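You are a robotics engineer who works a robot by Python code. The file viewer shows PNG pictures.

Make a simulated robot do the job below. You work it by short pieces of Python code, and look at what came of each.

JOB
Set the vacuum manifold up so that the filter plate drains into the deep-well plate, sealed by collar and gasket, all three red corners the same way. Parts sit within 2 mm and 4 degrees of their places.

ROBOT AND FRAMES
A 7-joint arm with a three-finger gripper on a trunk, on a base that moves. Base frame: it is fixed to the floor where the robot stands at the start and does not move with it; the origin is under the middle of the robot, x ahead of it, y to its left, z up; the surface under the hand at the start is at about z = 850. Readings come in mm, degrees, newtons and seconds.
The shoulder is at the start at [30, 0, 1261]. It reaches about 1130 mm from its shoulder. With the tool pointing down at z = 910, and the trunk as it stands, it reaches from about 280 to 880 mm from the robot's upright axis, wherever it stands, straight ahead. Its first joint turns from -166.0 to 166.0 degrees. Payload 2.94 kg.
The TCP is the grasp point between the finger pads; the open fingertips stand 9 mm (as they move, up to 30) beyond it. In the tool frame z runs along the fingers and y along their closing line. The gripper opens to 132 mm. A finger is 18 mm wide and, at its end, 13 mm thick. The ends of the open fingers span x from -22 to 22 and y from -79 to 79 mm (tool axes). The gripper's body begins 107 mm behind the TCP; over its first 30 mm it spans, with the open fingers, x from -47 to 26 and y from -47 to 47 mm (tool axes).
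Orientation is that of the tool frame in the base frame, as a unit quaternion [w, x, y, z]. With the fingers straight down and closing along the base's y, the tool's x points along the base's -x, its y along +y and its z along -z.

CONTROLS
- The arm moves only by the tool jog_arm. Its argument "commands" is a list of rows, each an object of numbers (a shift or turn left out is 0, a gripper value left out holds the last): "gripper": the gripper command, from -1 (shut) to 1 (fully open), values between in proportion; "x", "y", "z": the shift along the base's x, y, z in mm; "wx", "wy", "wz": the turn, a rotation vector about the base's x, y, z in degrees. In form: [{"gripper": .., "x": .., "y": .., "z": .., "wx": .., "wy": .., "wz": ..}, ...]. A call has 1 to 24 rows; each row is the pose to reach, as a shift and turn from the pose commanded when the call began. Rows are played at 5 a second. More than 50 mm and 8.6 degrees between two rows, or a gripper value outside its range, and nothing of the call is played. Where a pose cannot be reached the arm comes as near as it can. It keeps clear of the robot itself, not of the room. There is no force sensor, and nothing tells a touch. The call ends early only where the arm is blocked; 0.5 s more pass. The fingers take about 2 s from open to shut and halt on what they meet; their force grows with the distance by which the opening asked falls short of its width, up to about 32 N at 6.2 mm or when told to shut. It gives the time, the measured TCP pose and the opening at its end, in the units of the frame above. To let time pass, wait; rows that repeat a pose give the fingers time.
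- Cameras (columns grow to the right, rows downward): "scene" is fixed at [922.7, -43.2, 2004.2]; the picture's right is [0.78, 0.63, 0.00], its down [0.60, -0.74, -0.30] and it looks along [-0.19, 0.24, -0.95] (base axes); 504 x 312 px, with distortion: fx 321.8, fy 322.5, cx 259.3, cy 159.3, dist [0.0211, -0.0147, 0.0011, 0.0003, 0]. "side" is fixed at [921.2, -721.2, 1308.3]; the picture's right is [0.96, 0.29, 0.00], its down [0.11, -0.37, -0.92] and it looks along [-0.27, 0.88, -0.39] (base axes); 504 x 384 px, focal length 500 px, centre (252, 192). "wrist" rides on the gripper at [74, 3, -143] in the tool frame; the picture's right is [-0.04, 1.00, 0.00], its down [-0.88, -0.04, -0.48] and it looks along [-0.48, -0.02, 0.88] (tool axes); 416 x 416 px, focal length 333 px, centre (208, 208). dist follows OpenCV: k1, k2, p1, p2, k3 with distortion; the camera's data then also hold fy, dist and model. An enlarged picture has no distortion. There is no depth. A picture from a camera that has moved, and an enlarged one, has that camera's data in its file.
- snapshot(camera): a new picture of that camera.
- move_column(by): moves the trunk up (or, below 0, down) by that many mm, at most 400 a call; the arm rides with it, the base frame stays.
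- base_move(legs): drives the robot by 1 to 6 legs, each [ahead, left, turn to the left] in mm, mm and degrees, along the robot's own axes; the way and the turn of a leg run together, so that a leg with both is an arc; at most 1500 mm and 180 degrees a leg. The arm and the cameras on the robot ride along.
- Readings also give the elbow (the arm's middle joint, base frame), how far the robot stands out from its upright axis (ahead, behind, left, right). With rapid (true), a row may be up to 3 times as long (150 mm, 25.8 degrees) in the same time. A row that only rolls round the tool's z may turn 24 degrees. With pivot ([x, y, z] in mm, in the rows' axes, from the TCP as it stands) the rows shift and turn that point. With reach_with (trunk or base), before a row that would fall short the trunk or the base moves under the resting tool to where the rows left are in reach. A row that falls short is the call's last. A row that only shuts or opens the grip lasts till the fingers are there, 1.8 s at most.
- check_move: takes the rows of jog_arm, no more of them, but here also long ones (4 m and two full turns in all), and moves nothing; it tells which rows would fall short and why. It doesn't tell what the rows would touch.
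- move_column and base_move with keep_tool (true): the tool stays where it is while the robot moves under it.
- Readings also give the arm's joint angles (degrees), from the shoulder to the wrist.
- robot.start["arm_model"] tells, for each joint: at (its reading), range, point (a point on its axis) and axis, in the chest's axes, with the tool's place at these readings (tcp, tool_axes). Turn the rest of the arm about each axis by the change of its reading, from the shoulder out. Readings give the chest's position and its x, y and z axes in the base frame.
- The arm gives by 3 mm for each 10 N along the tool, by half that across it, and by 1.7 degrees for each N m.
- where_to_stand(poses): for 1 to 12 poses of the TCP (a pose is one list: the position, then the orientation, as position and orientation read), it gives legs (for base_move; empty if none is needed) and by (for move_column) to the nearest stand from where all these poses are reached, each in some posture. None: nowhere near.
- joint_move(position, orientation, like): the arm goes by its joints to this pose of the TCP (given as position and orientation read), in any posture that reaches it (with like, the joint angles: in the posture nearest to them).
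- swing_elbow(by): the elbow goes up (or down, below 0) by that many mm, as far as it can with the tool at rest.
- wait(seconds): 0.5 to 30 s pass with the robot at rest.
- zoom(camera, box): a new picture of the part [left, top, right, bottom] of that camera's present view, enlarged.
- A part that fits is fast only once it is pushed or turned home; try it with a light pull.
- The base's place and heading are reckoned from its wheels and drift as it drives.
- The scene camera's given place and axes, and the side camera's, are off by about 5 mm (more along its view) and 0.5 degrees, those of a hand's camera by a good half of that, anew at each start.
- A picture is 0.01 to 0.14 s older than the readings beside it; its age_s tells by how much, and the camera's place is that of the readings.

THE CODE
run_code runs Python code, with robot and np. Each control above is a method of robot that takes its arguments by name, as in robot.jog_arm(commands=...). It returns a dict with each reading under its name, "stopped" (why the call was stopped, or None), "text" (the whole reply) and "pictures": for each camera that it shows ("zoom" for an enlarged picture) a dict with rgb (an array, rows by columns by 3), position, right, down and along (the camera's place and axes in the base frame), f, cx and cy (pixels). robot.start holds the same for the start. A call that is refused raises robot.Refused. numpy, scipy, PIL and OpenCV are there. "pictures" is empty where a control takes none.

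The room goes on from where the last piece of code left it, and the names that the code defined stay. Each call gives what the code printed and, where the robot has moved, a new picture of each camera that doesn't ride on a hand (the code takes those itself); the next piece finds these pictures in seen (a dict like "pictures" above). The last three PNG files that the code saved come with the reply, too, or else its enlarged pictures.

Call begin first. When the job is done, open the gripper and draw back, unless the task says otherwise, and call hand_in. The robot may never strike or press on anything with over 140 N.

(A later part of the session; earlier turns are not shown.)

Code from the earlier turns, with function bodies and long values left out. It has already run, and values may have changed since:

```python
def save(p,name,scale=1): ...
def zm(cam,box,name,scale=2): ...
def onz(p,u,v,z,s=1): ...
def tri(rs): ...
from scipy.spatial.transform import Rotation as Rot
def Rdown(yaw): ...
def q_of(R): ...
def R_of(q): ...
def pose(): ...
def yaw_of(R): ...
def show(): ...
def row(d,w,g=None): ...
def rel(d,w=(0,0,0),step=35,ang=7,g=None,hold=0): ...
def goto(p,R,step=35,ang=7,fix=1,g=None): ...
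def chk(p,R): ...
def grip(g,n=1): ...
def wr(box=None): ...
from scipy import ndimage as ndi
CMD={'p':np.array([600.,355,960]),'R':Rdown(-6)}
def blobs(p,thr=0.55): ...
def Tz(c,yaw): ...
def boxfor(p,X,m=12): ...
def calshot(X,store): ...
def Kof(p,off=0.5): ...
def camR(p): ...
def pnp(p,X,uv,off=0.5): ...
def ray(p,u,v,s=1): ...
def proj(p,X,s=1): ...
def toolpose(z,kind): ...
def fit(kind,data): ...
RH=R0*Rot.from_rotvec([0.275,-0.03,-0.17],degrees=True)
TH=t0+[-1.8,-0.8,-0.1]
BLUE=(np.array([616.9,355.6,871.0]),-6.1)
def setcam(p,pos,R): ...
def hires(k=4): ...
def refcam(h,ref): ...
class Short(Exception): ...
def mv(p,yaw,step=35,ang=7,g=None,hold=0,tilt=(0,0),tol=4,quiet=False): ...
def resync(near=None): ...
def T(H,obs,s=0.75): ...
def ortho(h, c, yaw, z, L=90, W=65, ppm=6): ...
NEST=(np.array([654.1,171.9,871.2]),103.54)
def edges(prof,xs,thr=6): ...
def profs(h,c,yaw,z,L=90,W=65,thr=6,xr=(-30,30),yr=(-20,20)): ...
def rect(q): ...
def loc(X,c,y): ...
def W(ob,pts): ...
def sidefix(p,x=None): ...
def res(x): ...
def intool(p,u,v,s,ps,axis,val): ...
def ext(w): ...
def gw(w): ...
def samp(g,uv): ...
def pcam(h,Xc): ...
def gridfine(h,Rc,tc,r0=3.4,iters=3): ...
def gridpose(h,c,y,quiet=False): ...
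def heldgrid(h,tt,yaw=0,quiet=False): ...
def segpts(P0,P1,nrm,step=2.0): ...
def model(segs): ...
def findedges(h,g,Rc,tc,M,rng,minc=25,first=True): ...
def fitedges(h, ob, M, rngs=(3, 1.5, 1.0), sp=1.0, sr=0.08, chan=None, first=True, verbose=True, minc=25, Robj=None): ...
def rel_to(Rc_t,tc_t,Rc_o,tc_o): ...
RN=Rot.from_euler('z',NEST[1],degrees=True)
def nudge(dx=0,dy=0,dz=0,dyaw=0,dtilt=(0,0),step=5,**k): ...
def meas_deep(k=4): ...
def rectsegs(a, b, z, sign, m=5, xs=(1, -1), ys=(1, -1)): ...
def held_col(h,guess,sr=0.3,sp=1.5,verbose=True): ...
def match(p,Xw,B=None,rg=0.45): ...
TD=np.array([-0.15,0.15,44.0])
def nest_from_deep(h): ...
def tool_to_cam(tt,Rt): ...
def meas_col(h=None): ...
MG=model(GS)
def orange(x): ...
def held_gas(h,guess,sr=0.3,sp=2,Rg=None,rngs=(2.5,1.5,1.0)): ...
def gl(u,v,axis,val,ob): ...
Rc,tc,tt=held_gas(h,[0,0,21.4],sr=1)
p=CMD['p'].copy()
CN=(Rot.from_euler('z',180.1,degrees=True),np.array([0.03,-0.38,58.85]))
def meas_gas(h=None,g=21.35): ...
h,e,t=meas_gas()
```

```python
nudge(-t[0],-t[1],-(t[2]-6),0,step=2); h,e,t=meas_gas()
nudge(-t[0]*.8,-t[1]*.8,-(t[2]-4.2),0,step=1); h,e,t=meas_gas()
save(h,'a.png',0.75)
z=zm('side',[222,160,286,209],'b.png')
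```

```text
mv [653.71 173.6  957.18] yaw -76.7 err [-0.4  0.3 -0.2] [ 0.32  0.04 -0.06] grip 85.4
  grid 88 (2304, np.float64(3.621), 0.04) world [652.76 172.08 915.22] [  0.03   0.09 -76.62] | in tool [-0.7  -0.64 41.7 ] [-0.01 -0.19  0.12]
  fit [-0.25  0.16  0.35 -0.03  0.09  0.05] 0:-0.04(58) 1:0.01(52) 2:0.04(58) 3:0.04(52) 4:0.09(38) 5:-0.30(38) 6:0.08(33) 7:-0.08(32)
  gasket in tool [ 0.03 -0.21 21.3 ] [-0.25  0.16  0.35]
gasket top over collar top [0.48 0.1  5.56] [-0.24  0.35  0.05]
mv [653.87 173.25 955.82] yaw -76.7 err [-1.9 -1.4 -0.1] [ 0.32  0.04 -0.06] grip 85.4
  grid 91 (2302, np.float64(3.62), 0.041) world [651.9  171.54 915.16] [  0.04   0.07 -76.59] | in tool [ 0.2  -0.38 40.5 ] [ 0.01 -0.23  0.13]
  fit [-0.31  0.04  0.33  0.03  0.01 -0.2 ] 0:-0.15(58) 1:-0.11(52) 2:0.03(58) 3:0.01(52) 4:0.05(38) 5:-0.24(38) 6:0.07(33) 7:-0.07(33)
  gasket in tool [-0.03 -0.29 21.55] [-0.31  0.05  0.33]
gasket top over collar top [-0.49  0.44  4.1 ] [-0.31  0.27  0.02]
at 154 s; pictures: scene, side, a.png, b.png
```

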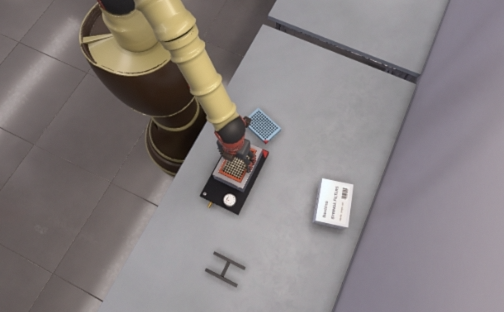

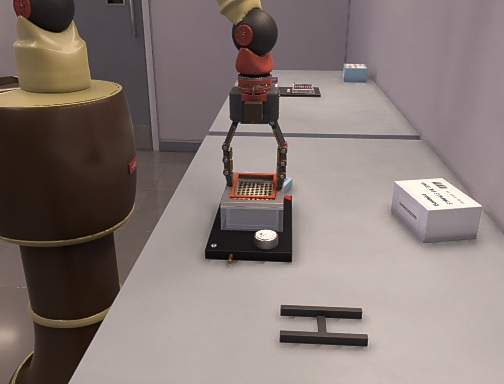

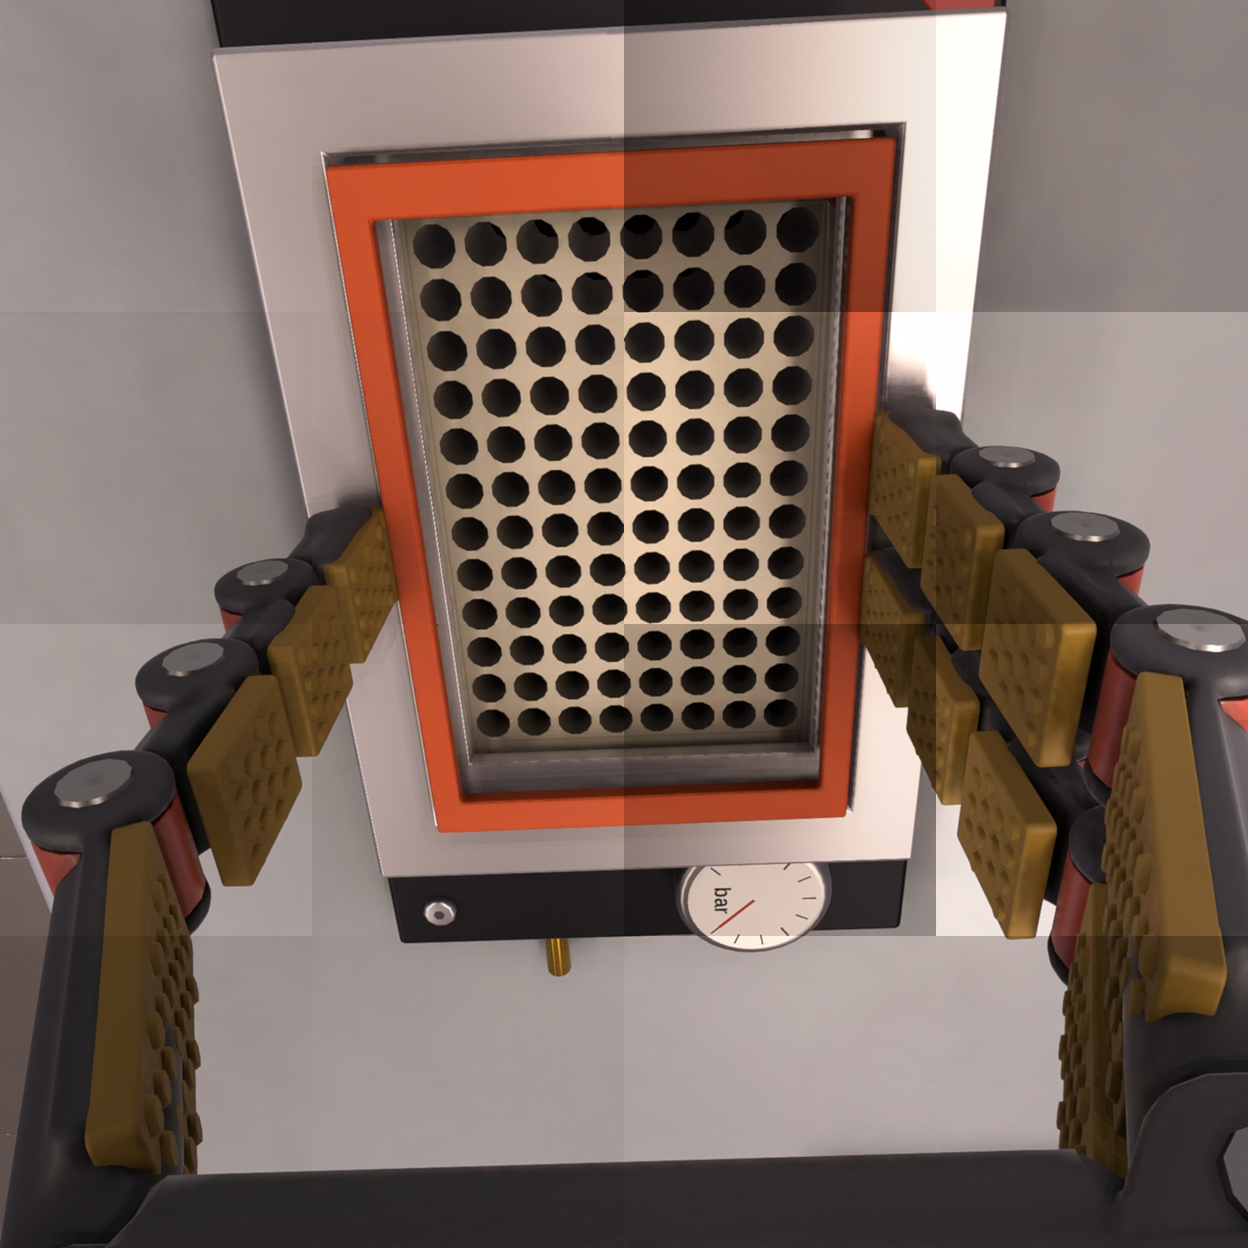

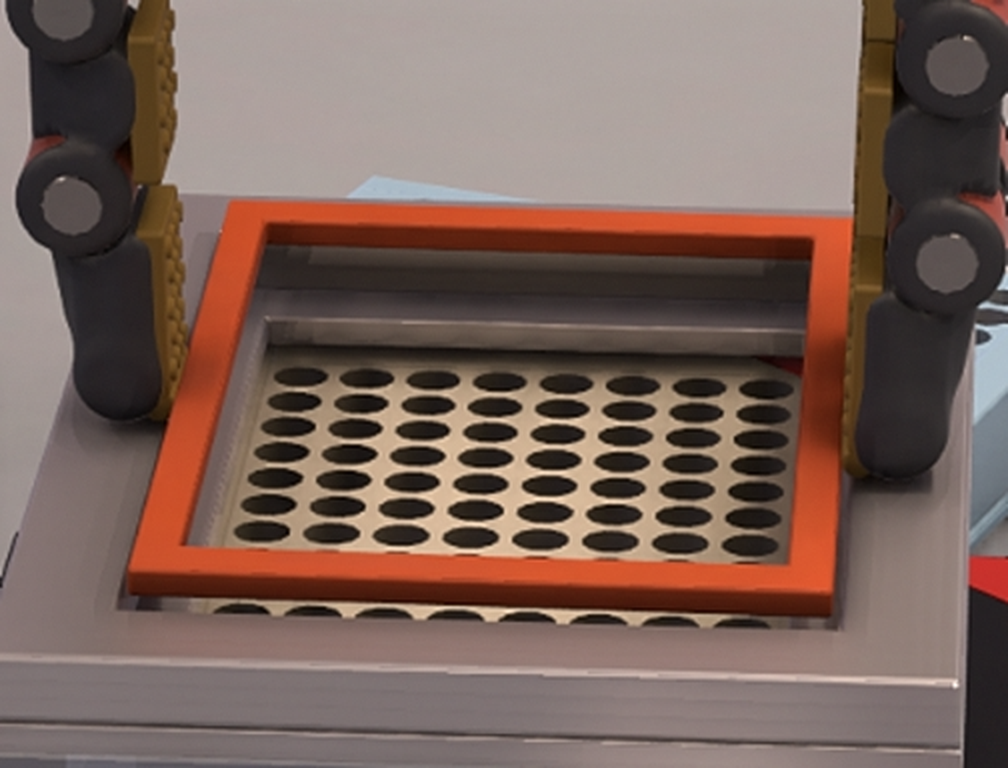

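```python
nudge(0.35,-0.35,-1.0,0,step=1); h,e,t=meas_gas()
z=zm('side',[222,160,286,209],'b.png'); save(h,'a.png',0.6)
```

```text
mv [654.13 173.67 954.82] yaw -76.7 err [-0.  -2.   0.9] [ 0.32  0.04 -0.06] grip 85.4
  grid 90 (2302, np.float64(3.622), 0.041) world [652.51 171.18 915.46] [  0.02   0.08 -76.58] | in tool [ 0.34 -0.8  39.76] [ 0.02 -0.2   0.13]
  fit [-0.24  0.19  0.33 -0.03 -0.06  0.07] 0:-0.17(58) 1:-0.10(52) 2:-0.11(58) 3:-0.10(52) 4:0.06(38) 5:-0.19(38) 6:0.07(33) 7:-0.10(33)
  gasket in tool [ 0.03 -0.36 21.28] [-0.24  0.19  0.33]
gasket top over collar top [-0.56  0.08  3.63] [-0.26  0.4   0.02]
at 154 s; pictures: scene, side, b.png, a.png
```

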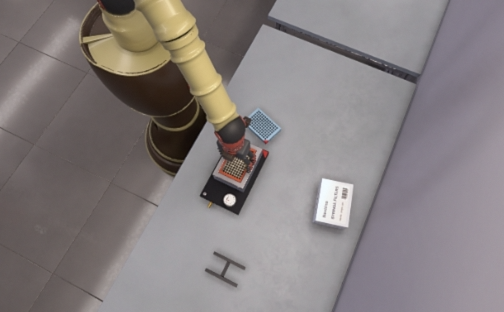

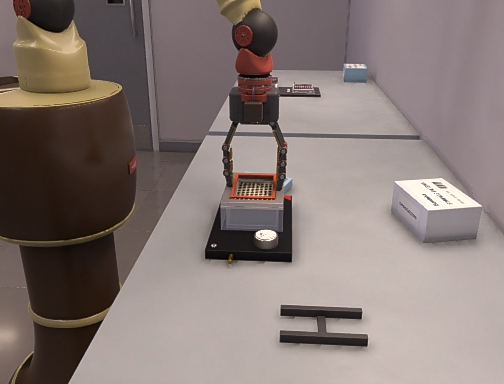

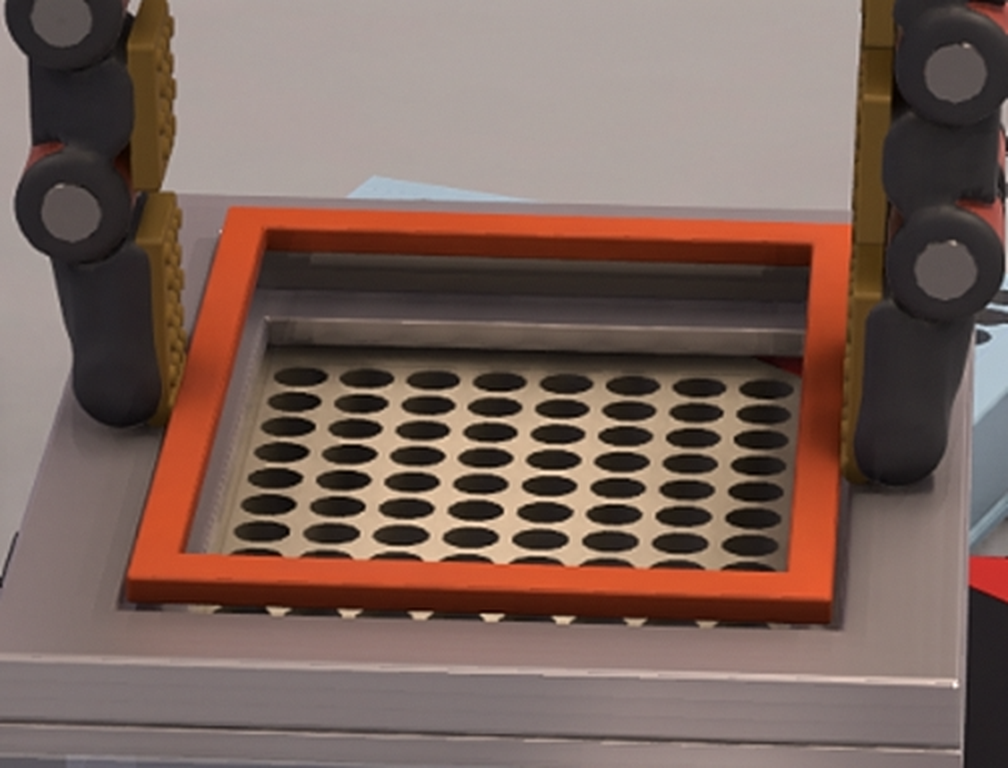

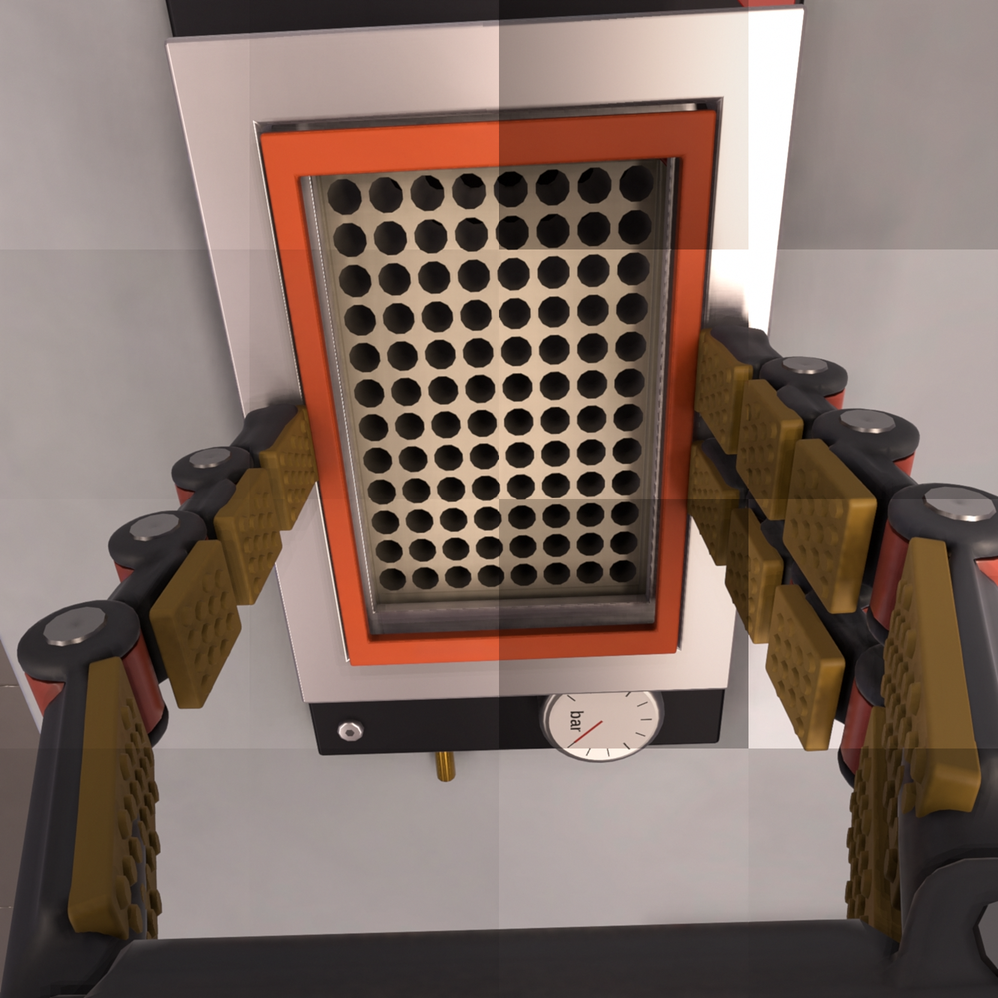

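```python
nudge(0.5,-0.05,-0.5,0,step=1); h,e,t=meas_gas()
z=zm('side',[222,160,286,209],'b.png'); save(h,'a.png',0.6)
```

```text
mv [654.06 174.17 954.32] yaw -76.7 err [-1.9 -1.5  0.4] [ 0.32  0.04 -0.06] grip 85.4
  grid 91 (2304, np.float64(3.621), 0.04) world [652.37 171.64 915.39] [  0.03   0.09 -76.63] | in tool [-0.53 -1.16 39.04] [ 0.01 -0.17  0.11]
  fit [-0.16  0.09  0.32 -0.01 -0.07 -0.01] 0:-0.23(58) 1:-0.09(52) 2:-0.08(58) 3:-0.06(52) 4:0.12(38) 5:-0.29(38) 6:0.09(33) 7:-0.06(32)
  gasket in tool [ 0.01 -0.37 21.36] [-0.16  0.09  0.32]
gasket top over collar top [ 0.3  -0.27  2.84] [-0.17  0.26  0.03]
at 154 s; pictures: scene, side, b.png, a.png
```

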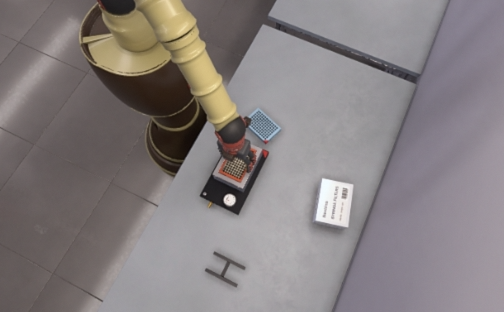

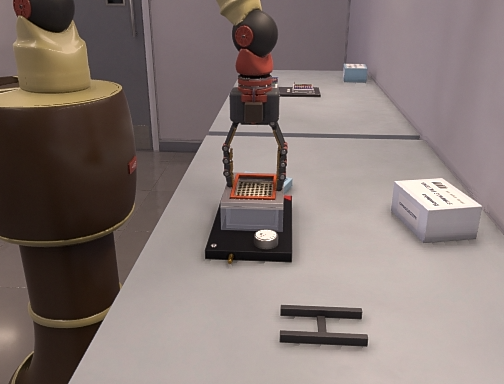

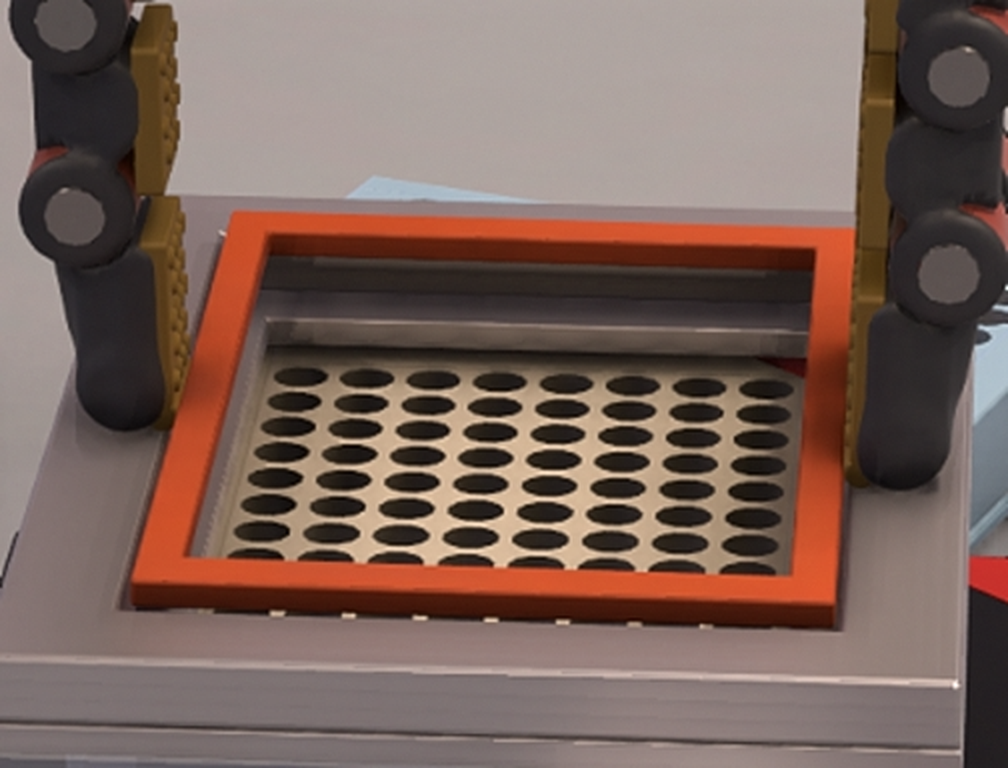

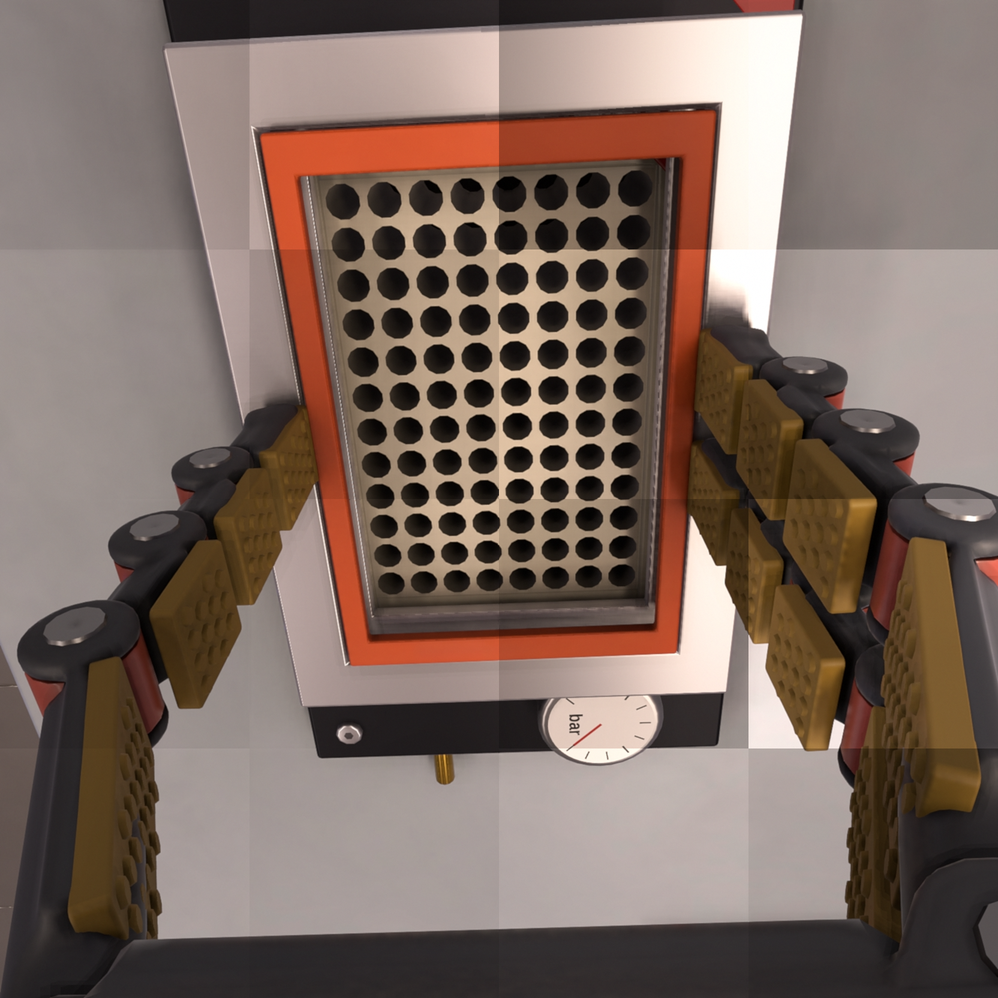

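```python
print(grip(gw(94),3))
nudge(0,0,15,step=5)
h=hires(); Rb,tb=nest_from_deep(h)
Rc,tc=fitedges(h,(NEST[0]+[-1.5,0,54],-76.46),MG,chan=orange,first=False,minc=30,sr=0.5,sp=2)
R,t=rel_to(Rb,tb,Rc,tc); print('gasket in nest',t,R.as_euler('xyz',degrees=True))
z=zm('side',[222,160,286,209],'b.png'); save(h,'a.png',0.75)
```

```text
94.3
mv [654.06 174.17 969.32] yaw -76.7 err [-0.9 -0.7  0.6] [ 0.32  0.04 -0.06] grip 94.3
  grid 95 (2304, np.float64(3.61), 0.038) world [652.14 171.8  914.64] [  0.01   0.14 -76.63] | in tool [-1.15 -0.82 54.49] [ 0.   -0.19  0.12]
  fit [-0.08  0.31  0.04 -0.79  0.12 -0.64] 0:0.00(58) 1:0.00(52) 2:-0.07(58) 3:-0.05(52) 4:-0.04(22) 5:-0.05(38) 6:-0.06(33) 7:-0.08(33)
gasket in nest [ 0.65 -0.44 53.92] [  -0.09    0.17 -179.87]
at 157 s; pictures: scene, side, b.png, a.png
```

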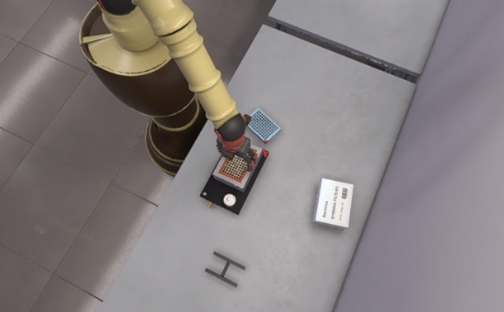

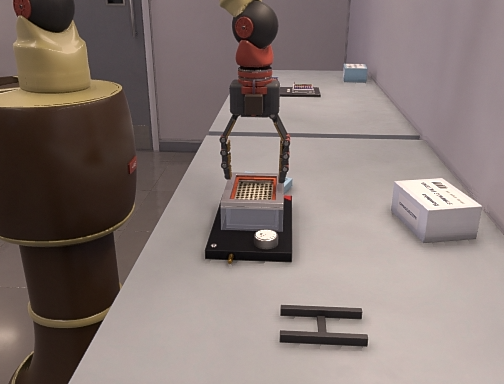

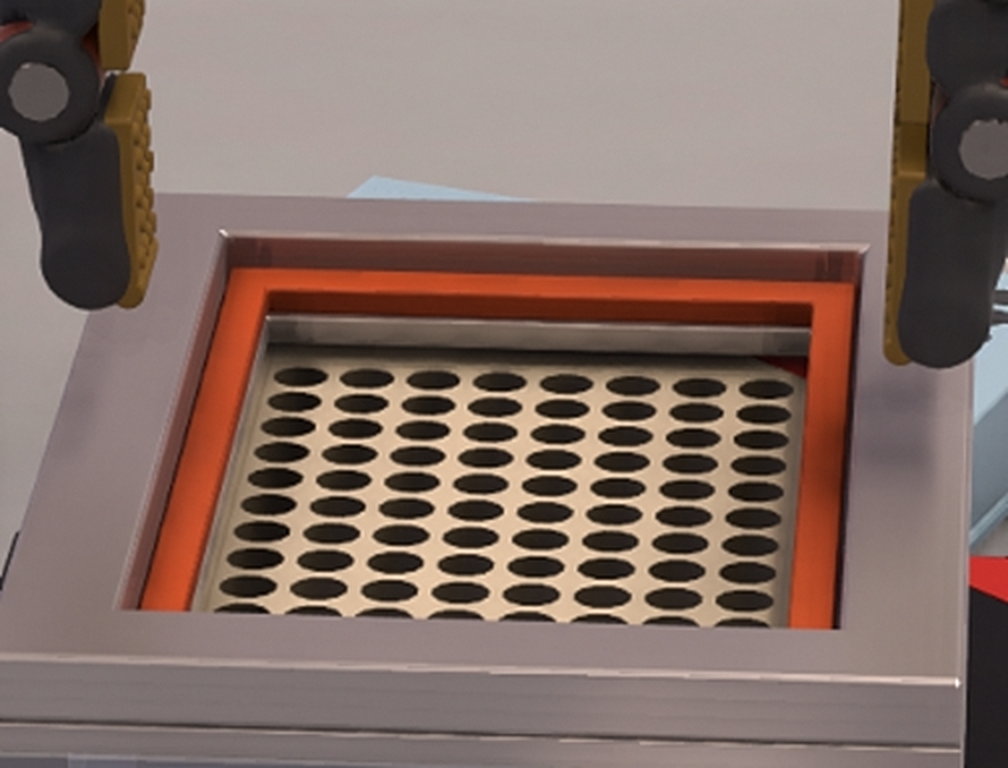

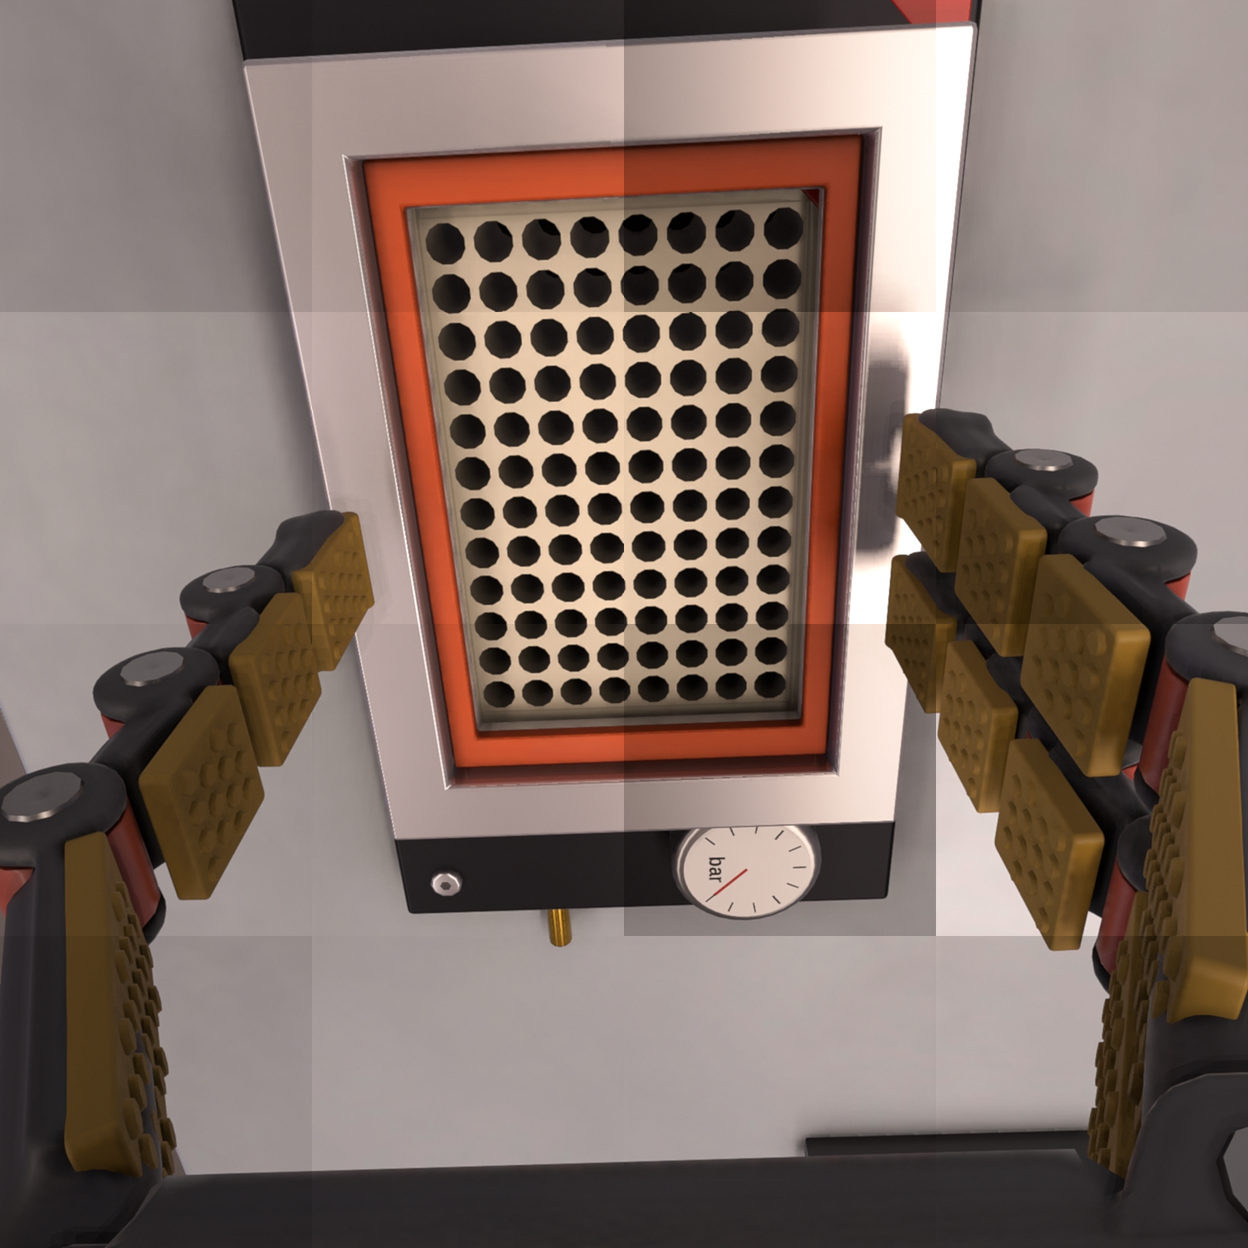

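```python
mv(CMD['p']+[0,0,35],-76.7,step=15)
mv([654,172.5,1005],103.55,ang=7)
mv([654,172.5,972],103.55,step=10,g=gw(100),hold=3)
h=hires(); HREF=h
d=gridpose(h,NEST[0]+[-1,0,44],103.46); Rb=d[4]*Rot.from_euler('z',-0.08,degrees=True).inv(); tb=d[5]-Rb.apply(TD)
print('nest in tool',TH+RH.apply(tb))
MC2=model(rectsegs(79.1,58.1,0,-1))
Rc,tc=fitedges(h,(NEST[0]+[-1,0,58.85],103.64),MC2,first=False,minc=15,sr=0.1,sp=2)
R,t=rel_to(Rb,tb,Rc,tc); print('collar in nest',t,R.as_euler('xyz',degrees=True))
save(h,'a.png',0.75)
```

```text
mv [ 654.06  174.17 1004.32] yaw -76.7 err [-0.6 -0.9  0.5] [ 0.32  0.04 -0.06] grip 94.3
mv [ 654.   172.5 1005. ] yaw 103.5 err [-0.8 -1.1 -0.1] [-0.2   0.3   0.26] grip 94.3
mv [654.  172.5 972. ] yaw 103.5 err [-1.  -2.3 -0.4] [-0.22  0.46  0.26] grip 100.0
  grid 88 (2304, np.float64(3.608), 0.039) world [652.2  171.08 914.74] [  0.01   0.17 103.47] | in tool [-0.77 -0.04 56.73] [-0.43  0.06 -0.31]
nest in tool [ -0.87  -0.52 100.73]
  fit [ 0.01  0.02  0.05 -0.18  0.58 -0.55] 0:0.02(41) 1:-0.77(53) 2:-0.01(57) 3:-0.01(72)
collar in nest [ 0.21 -0.33 58.76] [-0.   -0.15  0.14]
at 165 s; pictures: scene, side, a.png
```

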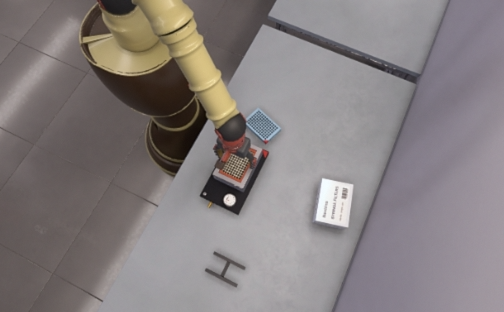

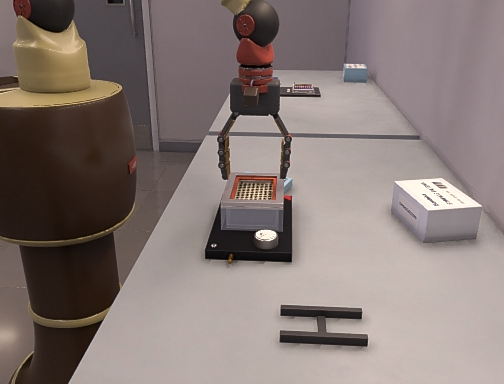

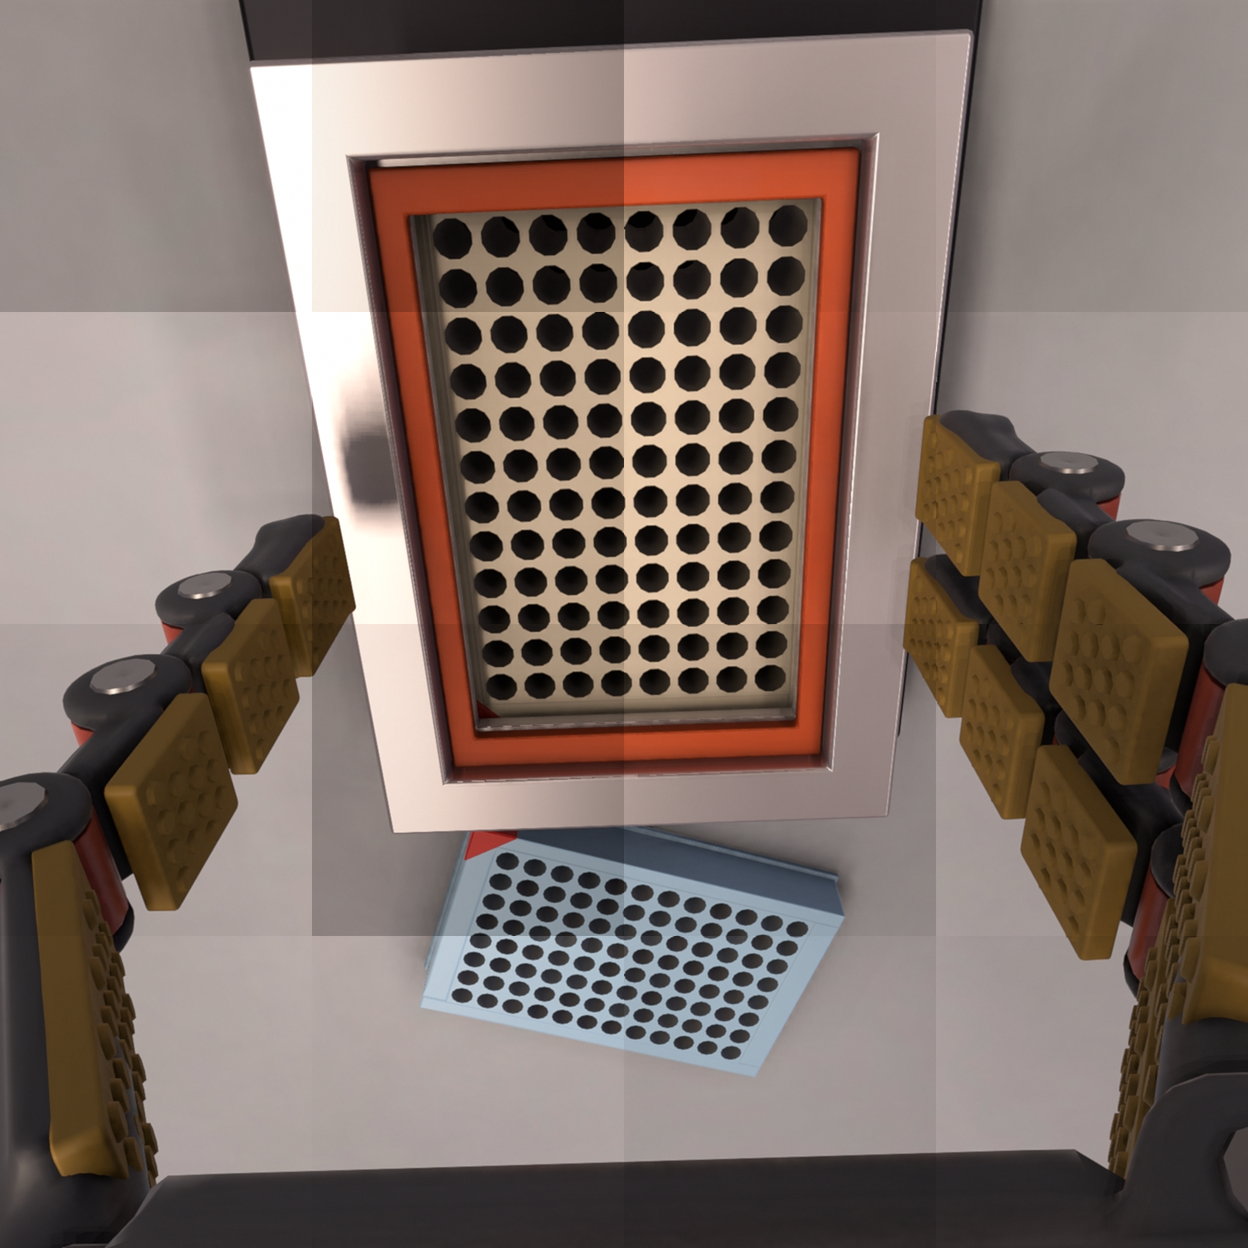

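```python
hh=dict(HREF); Rw=RN*Rb.inv(); setcam(hh,NEST[0]-Rw.apply(tb),Rw)
profs(hh,NEST[0]+RN.apply([0.03,-0.38,0]),103.64,871.2+58.85,L=90,W=68,thr=5,xr=(-60,-30))
MC2=model([([79.1,-53,0],[79.1,53,0],[-1,0,0]),([-78.4,-53,0],[-78.4,53,0],[1,0,0]),([-74,58.1,0],[74,58.1,0],[0,-1,0]),([-74,-58.1,0],[74,-58.1,0],[0,1,0])])
Rc,tc=fitedges(HREF,(NEST[0]+[-1,0,58.85],103.64),MC2,first=False,minc=15,sr=0.1,sp=2)
R,t=rel_to(Rb,tb,Rc,tc); print('collar in nest',t,R.as_euler('xyz',degrees=True))
mv(CMD['p']+[0,0,35],103.55,step=15)
mv([616.9,355.6,1007],-6.1,ang=7)
mv([616.9,355.6,925],-6.1,step=20)
h=hires(); d=gridpose(h,BLUE[0],-6.1); save(h,'a.png',0.6)
```

```text
cam [-73.38   1.1  184.91]
  x: -85.51(+5) -79.71(+33) -78.90(+28) -65.27(-26) -63.43(-29) -62.76(+18) -56.12(-10) -55.54(+10) -54.61(-12) -48.24(+19) -46.29(-21) -39.92(+19) -37.95(-20) -31.60(+21) -29.64(-23) -28.03(-5) -23.28(+21) -21.29(-24) -16.34(+6) -14.96(+22) -12.94(-24) -8.22(+6) -6.64(+21) -4.61(-24) -0.05(+6) 1.69(+21) 3.72(-24) 8.26(+6) 10.01(+21) 12.08(-24) 16.69(+6) 18.34(+21) 20.43(-23) 24.78(+5) 26.69(+18) 28.75(-21) 33.30(+5) 34.99(+18) 37.10(-21) 43.28(+12) 44.28(-5) 46.91(-8) 48.12(+15) 51.34(-16) 53.31(+15) 60.67(-11) 64.65(+17) 65.55(+14) 79.45(-18)
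  y: -58.05(+51) -44.68(-44) -43.61(-15) -41.92(-7) -41.19(+19) -36.23(-11) -35.50(+11) -34.71(-8) -32.62(+5) -25.25(+15) -23.34(-13) -16.92(+15) -15.02(-14) -8.60(+15) -6.69(-15) -0.27(+14) 0.96(+8) 1.80(-15) 6.61(+5) 8.06(+18) 9.96(-20) 16.39(+17) 18.29(-19) 23.03(+5) 24.71(+15) 26.61(-19) 33.05(+8) 33.89(-5) 35.45(-18) 36.12(+13) 41.24(-18) 41.87(+10) 43.39(+21) 44.09(+42) 44.62(-32) 57.55(+10) 58.13(-39) 58.55(-39) 59.24(+26)
  fit [-0.   -0.08  0.07 -0.8   0.69 -0.06] 0:-0.06(40) 1:-0.82(53) 2:0.21(51) 3:0.04(70)
collar in nest [-0.41 -0.22 59.25] [-0.01 -0.25  0.16]
mv [ 654.   172.5 1007. ] yaw 103.5 err [-1.6 -1.6  0.5] [-0.2   0.3   0.26] grip 100.0
mv [ 616.9  355.6 1007. ] yaw -6.1 err [-0.7 -1.7 -0.5] [0.01 0.11 0.03] grip 100.0
mv [616.9 355.6 925. ] yaw -6.1 err [ 0.5 -2.6 -1.3] [ 0.12  0.11 -0.2 ] grip 100.0
  grid 96 (2304, np.float64(3.627), 0.038) world [617.38 355.31 871.18] [-0.01  0.09 -6.19] | in tool [-0.01  2.47 53.15] [-0.11 -0.01  0.08]
at 172 s; pictures: scene, side, a.png
```

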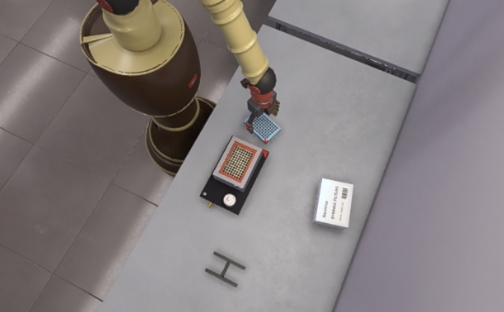

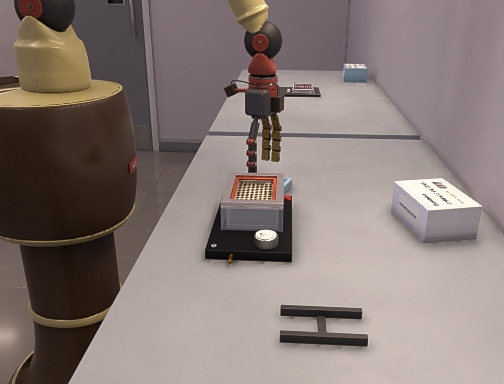

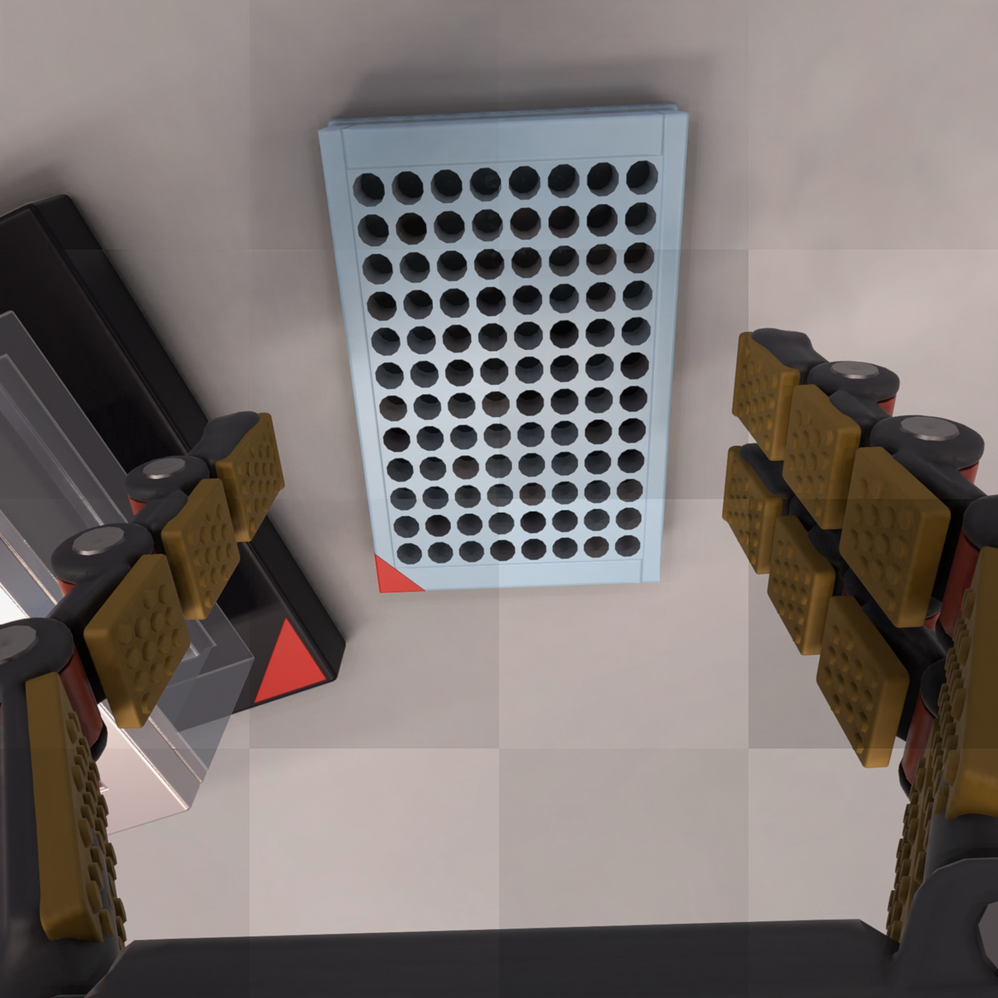

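```python
p=CMD['p']+CMD['R'].apply([0,2.0,53.15-14.8])
mv(p,-6.1,step=8)
h=hires(2); d=gridpose(h,[617.3,355.4,871.1],-6.15)
print(grip(gw(88),2)); print(grip(gw(77.5),3))
h=hires(2); d=gridpose(h,[617.3,355.4,871.1],-6.15)
mv(CMD['p']+[0,0,12],-6.1,step=4)
h=hires(); d=heldgrid(h,d[2]); save(h,'a.png',0.6); FT=d[2]
```

```text
mv [617.11 357.59 886.65] yaw -6.1 err [-0.6 -1.1 -0.2] [0.13 0.22 0.14] grip 100.0
  grid 96 (2304, np.float64(3.545), 0.045) world [617.53 355.67 870.39] [-0.    0.24 -5.96] | in tool [-0.99 -0.42 15.27] [-0.11  0.03  0.05]
87.7
82.7
  grid 96 (2304, np.float64(3.545), 0.044) world [617.01 355.39 871.09] [-0.02  0.26 -5.92] | in tool [-1.08 -0.26 15.47] [-0.02 -0.02  0.11]
mv [617.11 357.59 898.65] yaw -6.1 err [-1.  -0.6  0.1] [0.02 0.34 0.14] grip 82.7
  grid 96 (2304, np.float64(3.646), 0.043) world [617.64 356.06 882.72] [-0.03  0.14 -5.91] | in tool [-1.1  -0.26 15.53] [-0.01 -0.09  0.12]
at 177 s; pictures: scene, side, a.png
```

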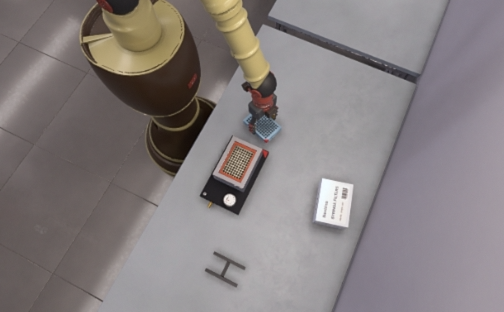

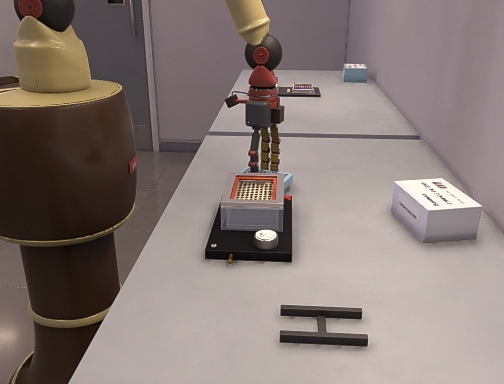

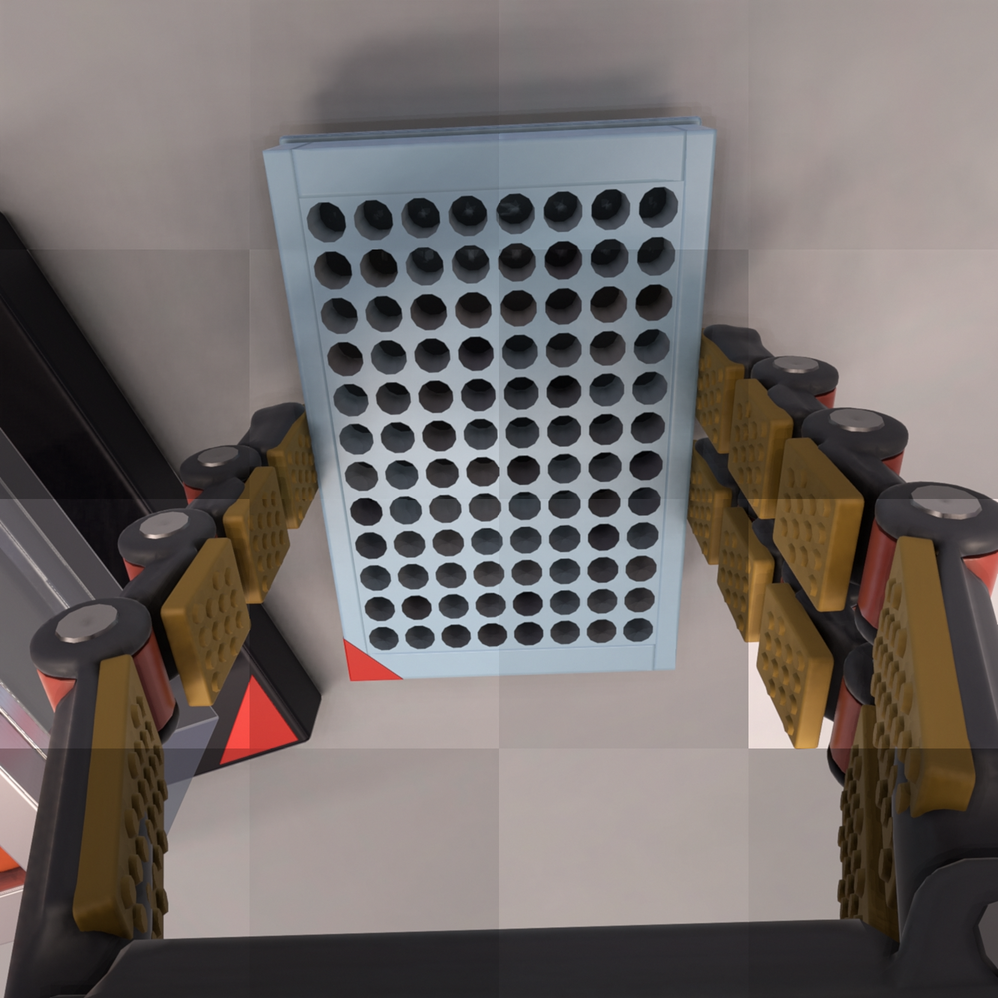

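```python
p=CMD['p'].copy(); p[2]=1015; mv(p,-6.1,step=18)
mv([654.3,171,1015],103.5,ang=5,step=15)
mv([654.3,171,977],103.5,step=8)
# collar edge model calibrated on the reference view
segs=[([79.45,-53,0],[79.45,53,0],[-1,0,0]),([-79.7,-53,0],[-79.7,53,0],[1,0,0]),([-74,58.3,0],[-30,58.3,0],[0,-1,0]),([-74,-58.1,0],[-30,-58.1,0],[0,1,0]),([35,58.3,0],[74,58.3,0],[0,-1,0]),([35,-58.1,0],[74,-58.1,0],[0,1,0]),([-65.3,-40,0],[-65.3,40,0],[-1,0,0])]
M0=model(segs)
Rcr=Rb*Rot.from_euler('z',0.1,degrees=True); tcr=tb+Rb.apply(CN[1])
g_=ndi.gaussian_filter(HREF['rgb'].astype(float).mean(2),0.8)
ok,off=findedges(HREF,g_,Rcr,tcr,M0,1.2,15,True)
P,N,ids=M0; P=P.copy()
for k in np.unique(ids):
    m=ok&(ids==k); 
    if m.sum(): print(k,m.sum(),np.percentile(off[m],[15,50,85])); P[ids==k]+=N[ids==k]*np.median(off[m])
MC3=(P,N,ids)
def meas_f(h=None):
    if h is None:h=hires()
    d=heldgrid(h,FT)
    Rc,tc=fitedges(h,(NEST[0]+[-1.3,-0.5,58.85],103.64),MC3,first=True,minc=15,sr=0.1,sp=2,rngs=(2.5,1.5,1.2,1.2))
    R,t=rel_to(Rc,tc,d[4],d[5]); b=t+R.apply([0,0,-20]); e=R.as_euler('xyz',degrees=True); print('filter bottom over collar top',b,e); return h,e,b
h,e,b=meas_f(); save(h,'a.png',0.75)
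z=zm('side',[212,150,296,214],'b.png')
```

```text
mv [ 617.11  357.59 1015.  ] yaw -6.1 err [-0.3 -2.1 -1.2] [0.02 0.34 0.14] grip 82.7
mv [ 654.3  171.  1015. ] yaw 103.5 err [-0.9 -0.6  0.6] [-0.25  0.05 -0.18] grip 82.7
mv [654.3 171.  977. ] yaw 103.5 err [-0.4 -1.  -0.2] [-0.34  0.12 -0.18] grip 82.7
0 41 [-0.05  0.07  0.21]
1 53 [-0.02 -0.    0.89]
2 22 [-0.34 -0.32 -0.31]
3 22 [0.03 0.08 0.09]
4 9 [-0.3  -0.28 -0.22]
5 19 [0.03 0.06 0.09]
6 40 [-0.76 -0.13 -0.06]
  grid 96 (2304, np.float64(3.636), 0.044) world [653.67 170.31 961.64] [  0.14   0.22 103.4 ] | in tool [-1.1  -0.25 15.5 ] [-0.02 -0.09  0.13]
  fit [ 0.02  0.13  0.02 -0.04 -0.17  0.09] 0:0.12(3) 1:0.04(53) 2:-0.04(22) 3:-0.06(22) 4:0.30(5) 5:0.04(19) 6:0.02(23)
filter bottom over collar top [-1.33 -0.36 11.49] [ 0.12  0.1  -0.25]
at 187 s; pictures: scene, side, a.png, b.png
```

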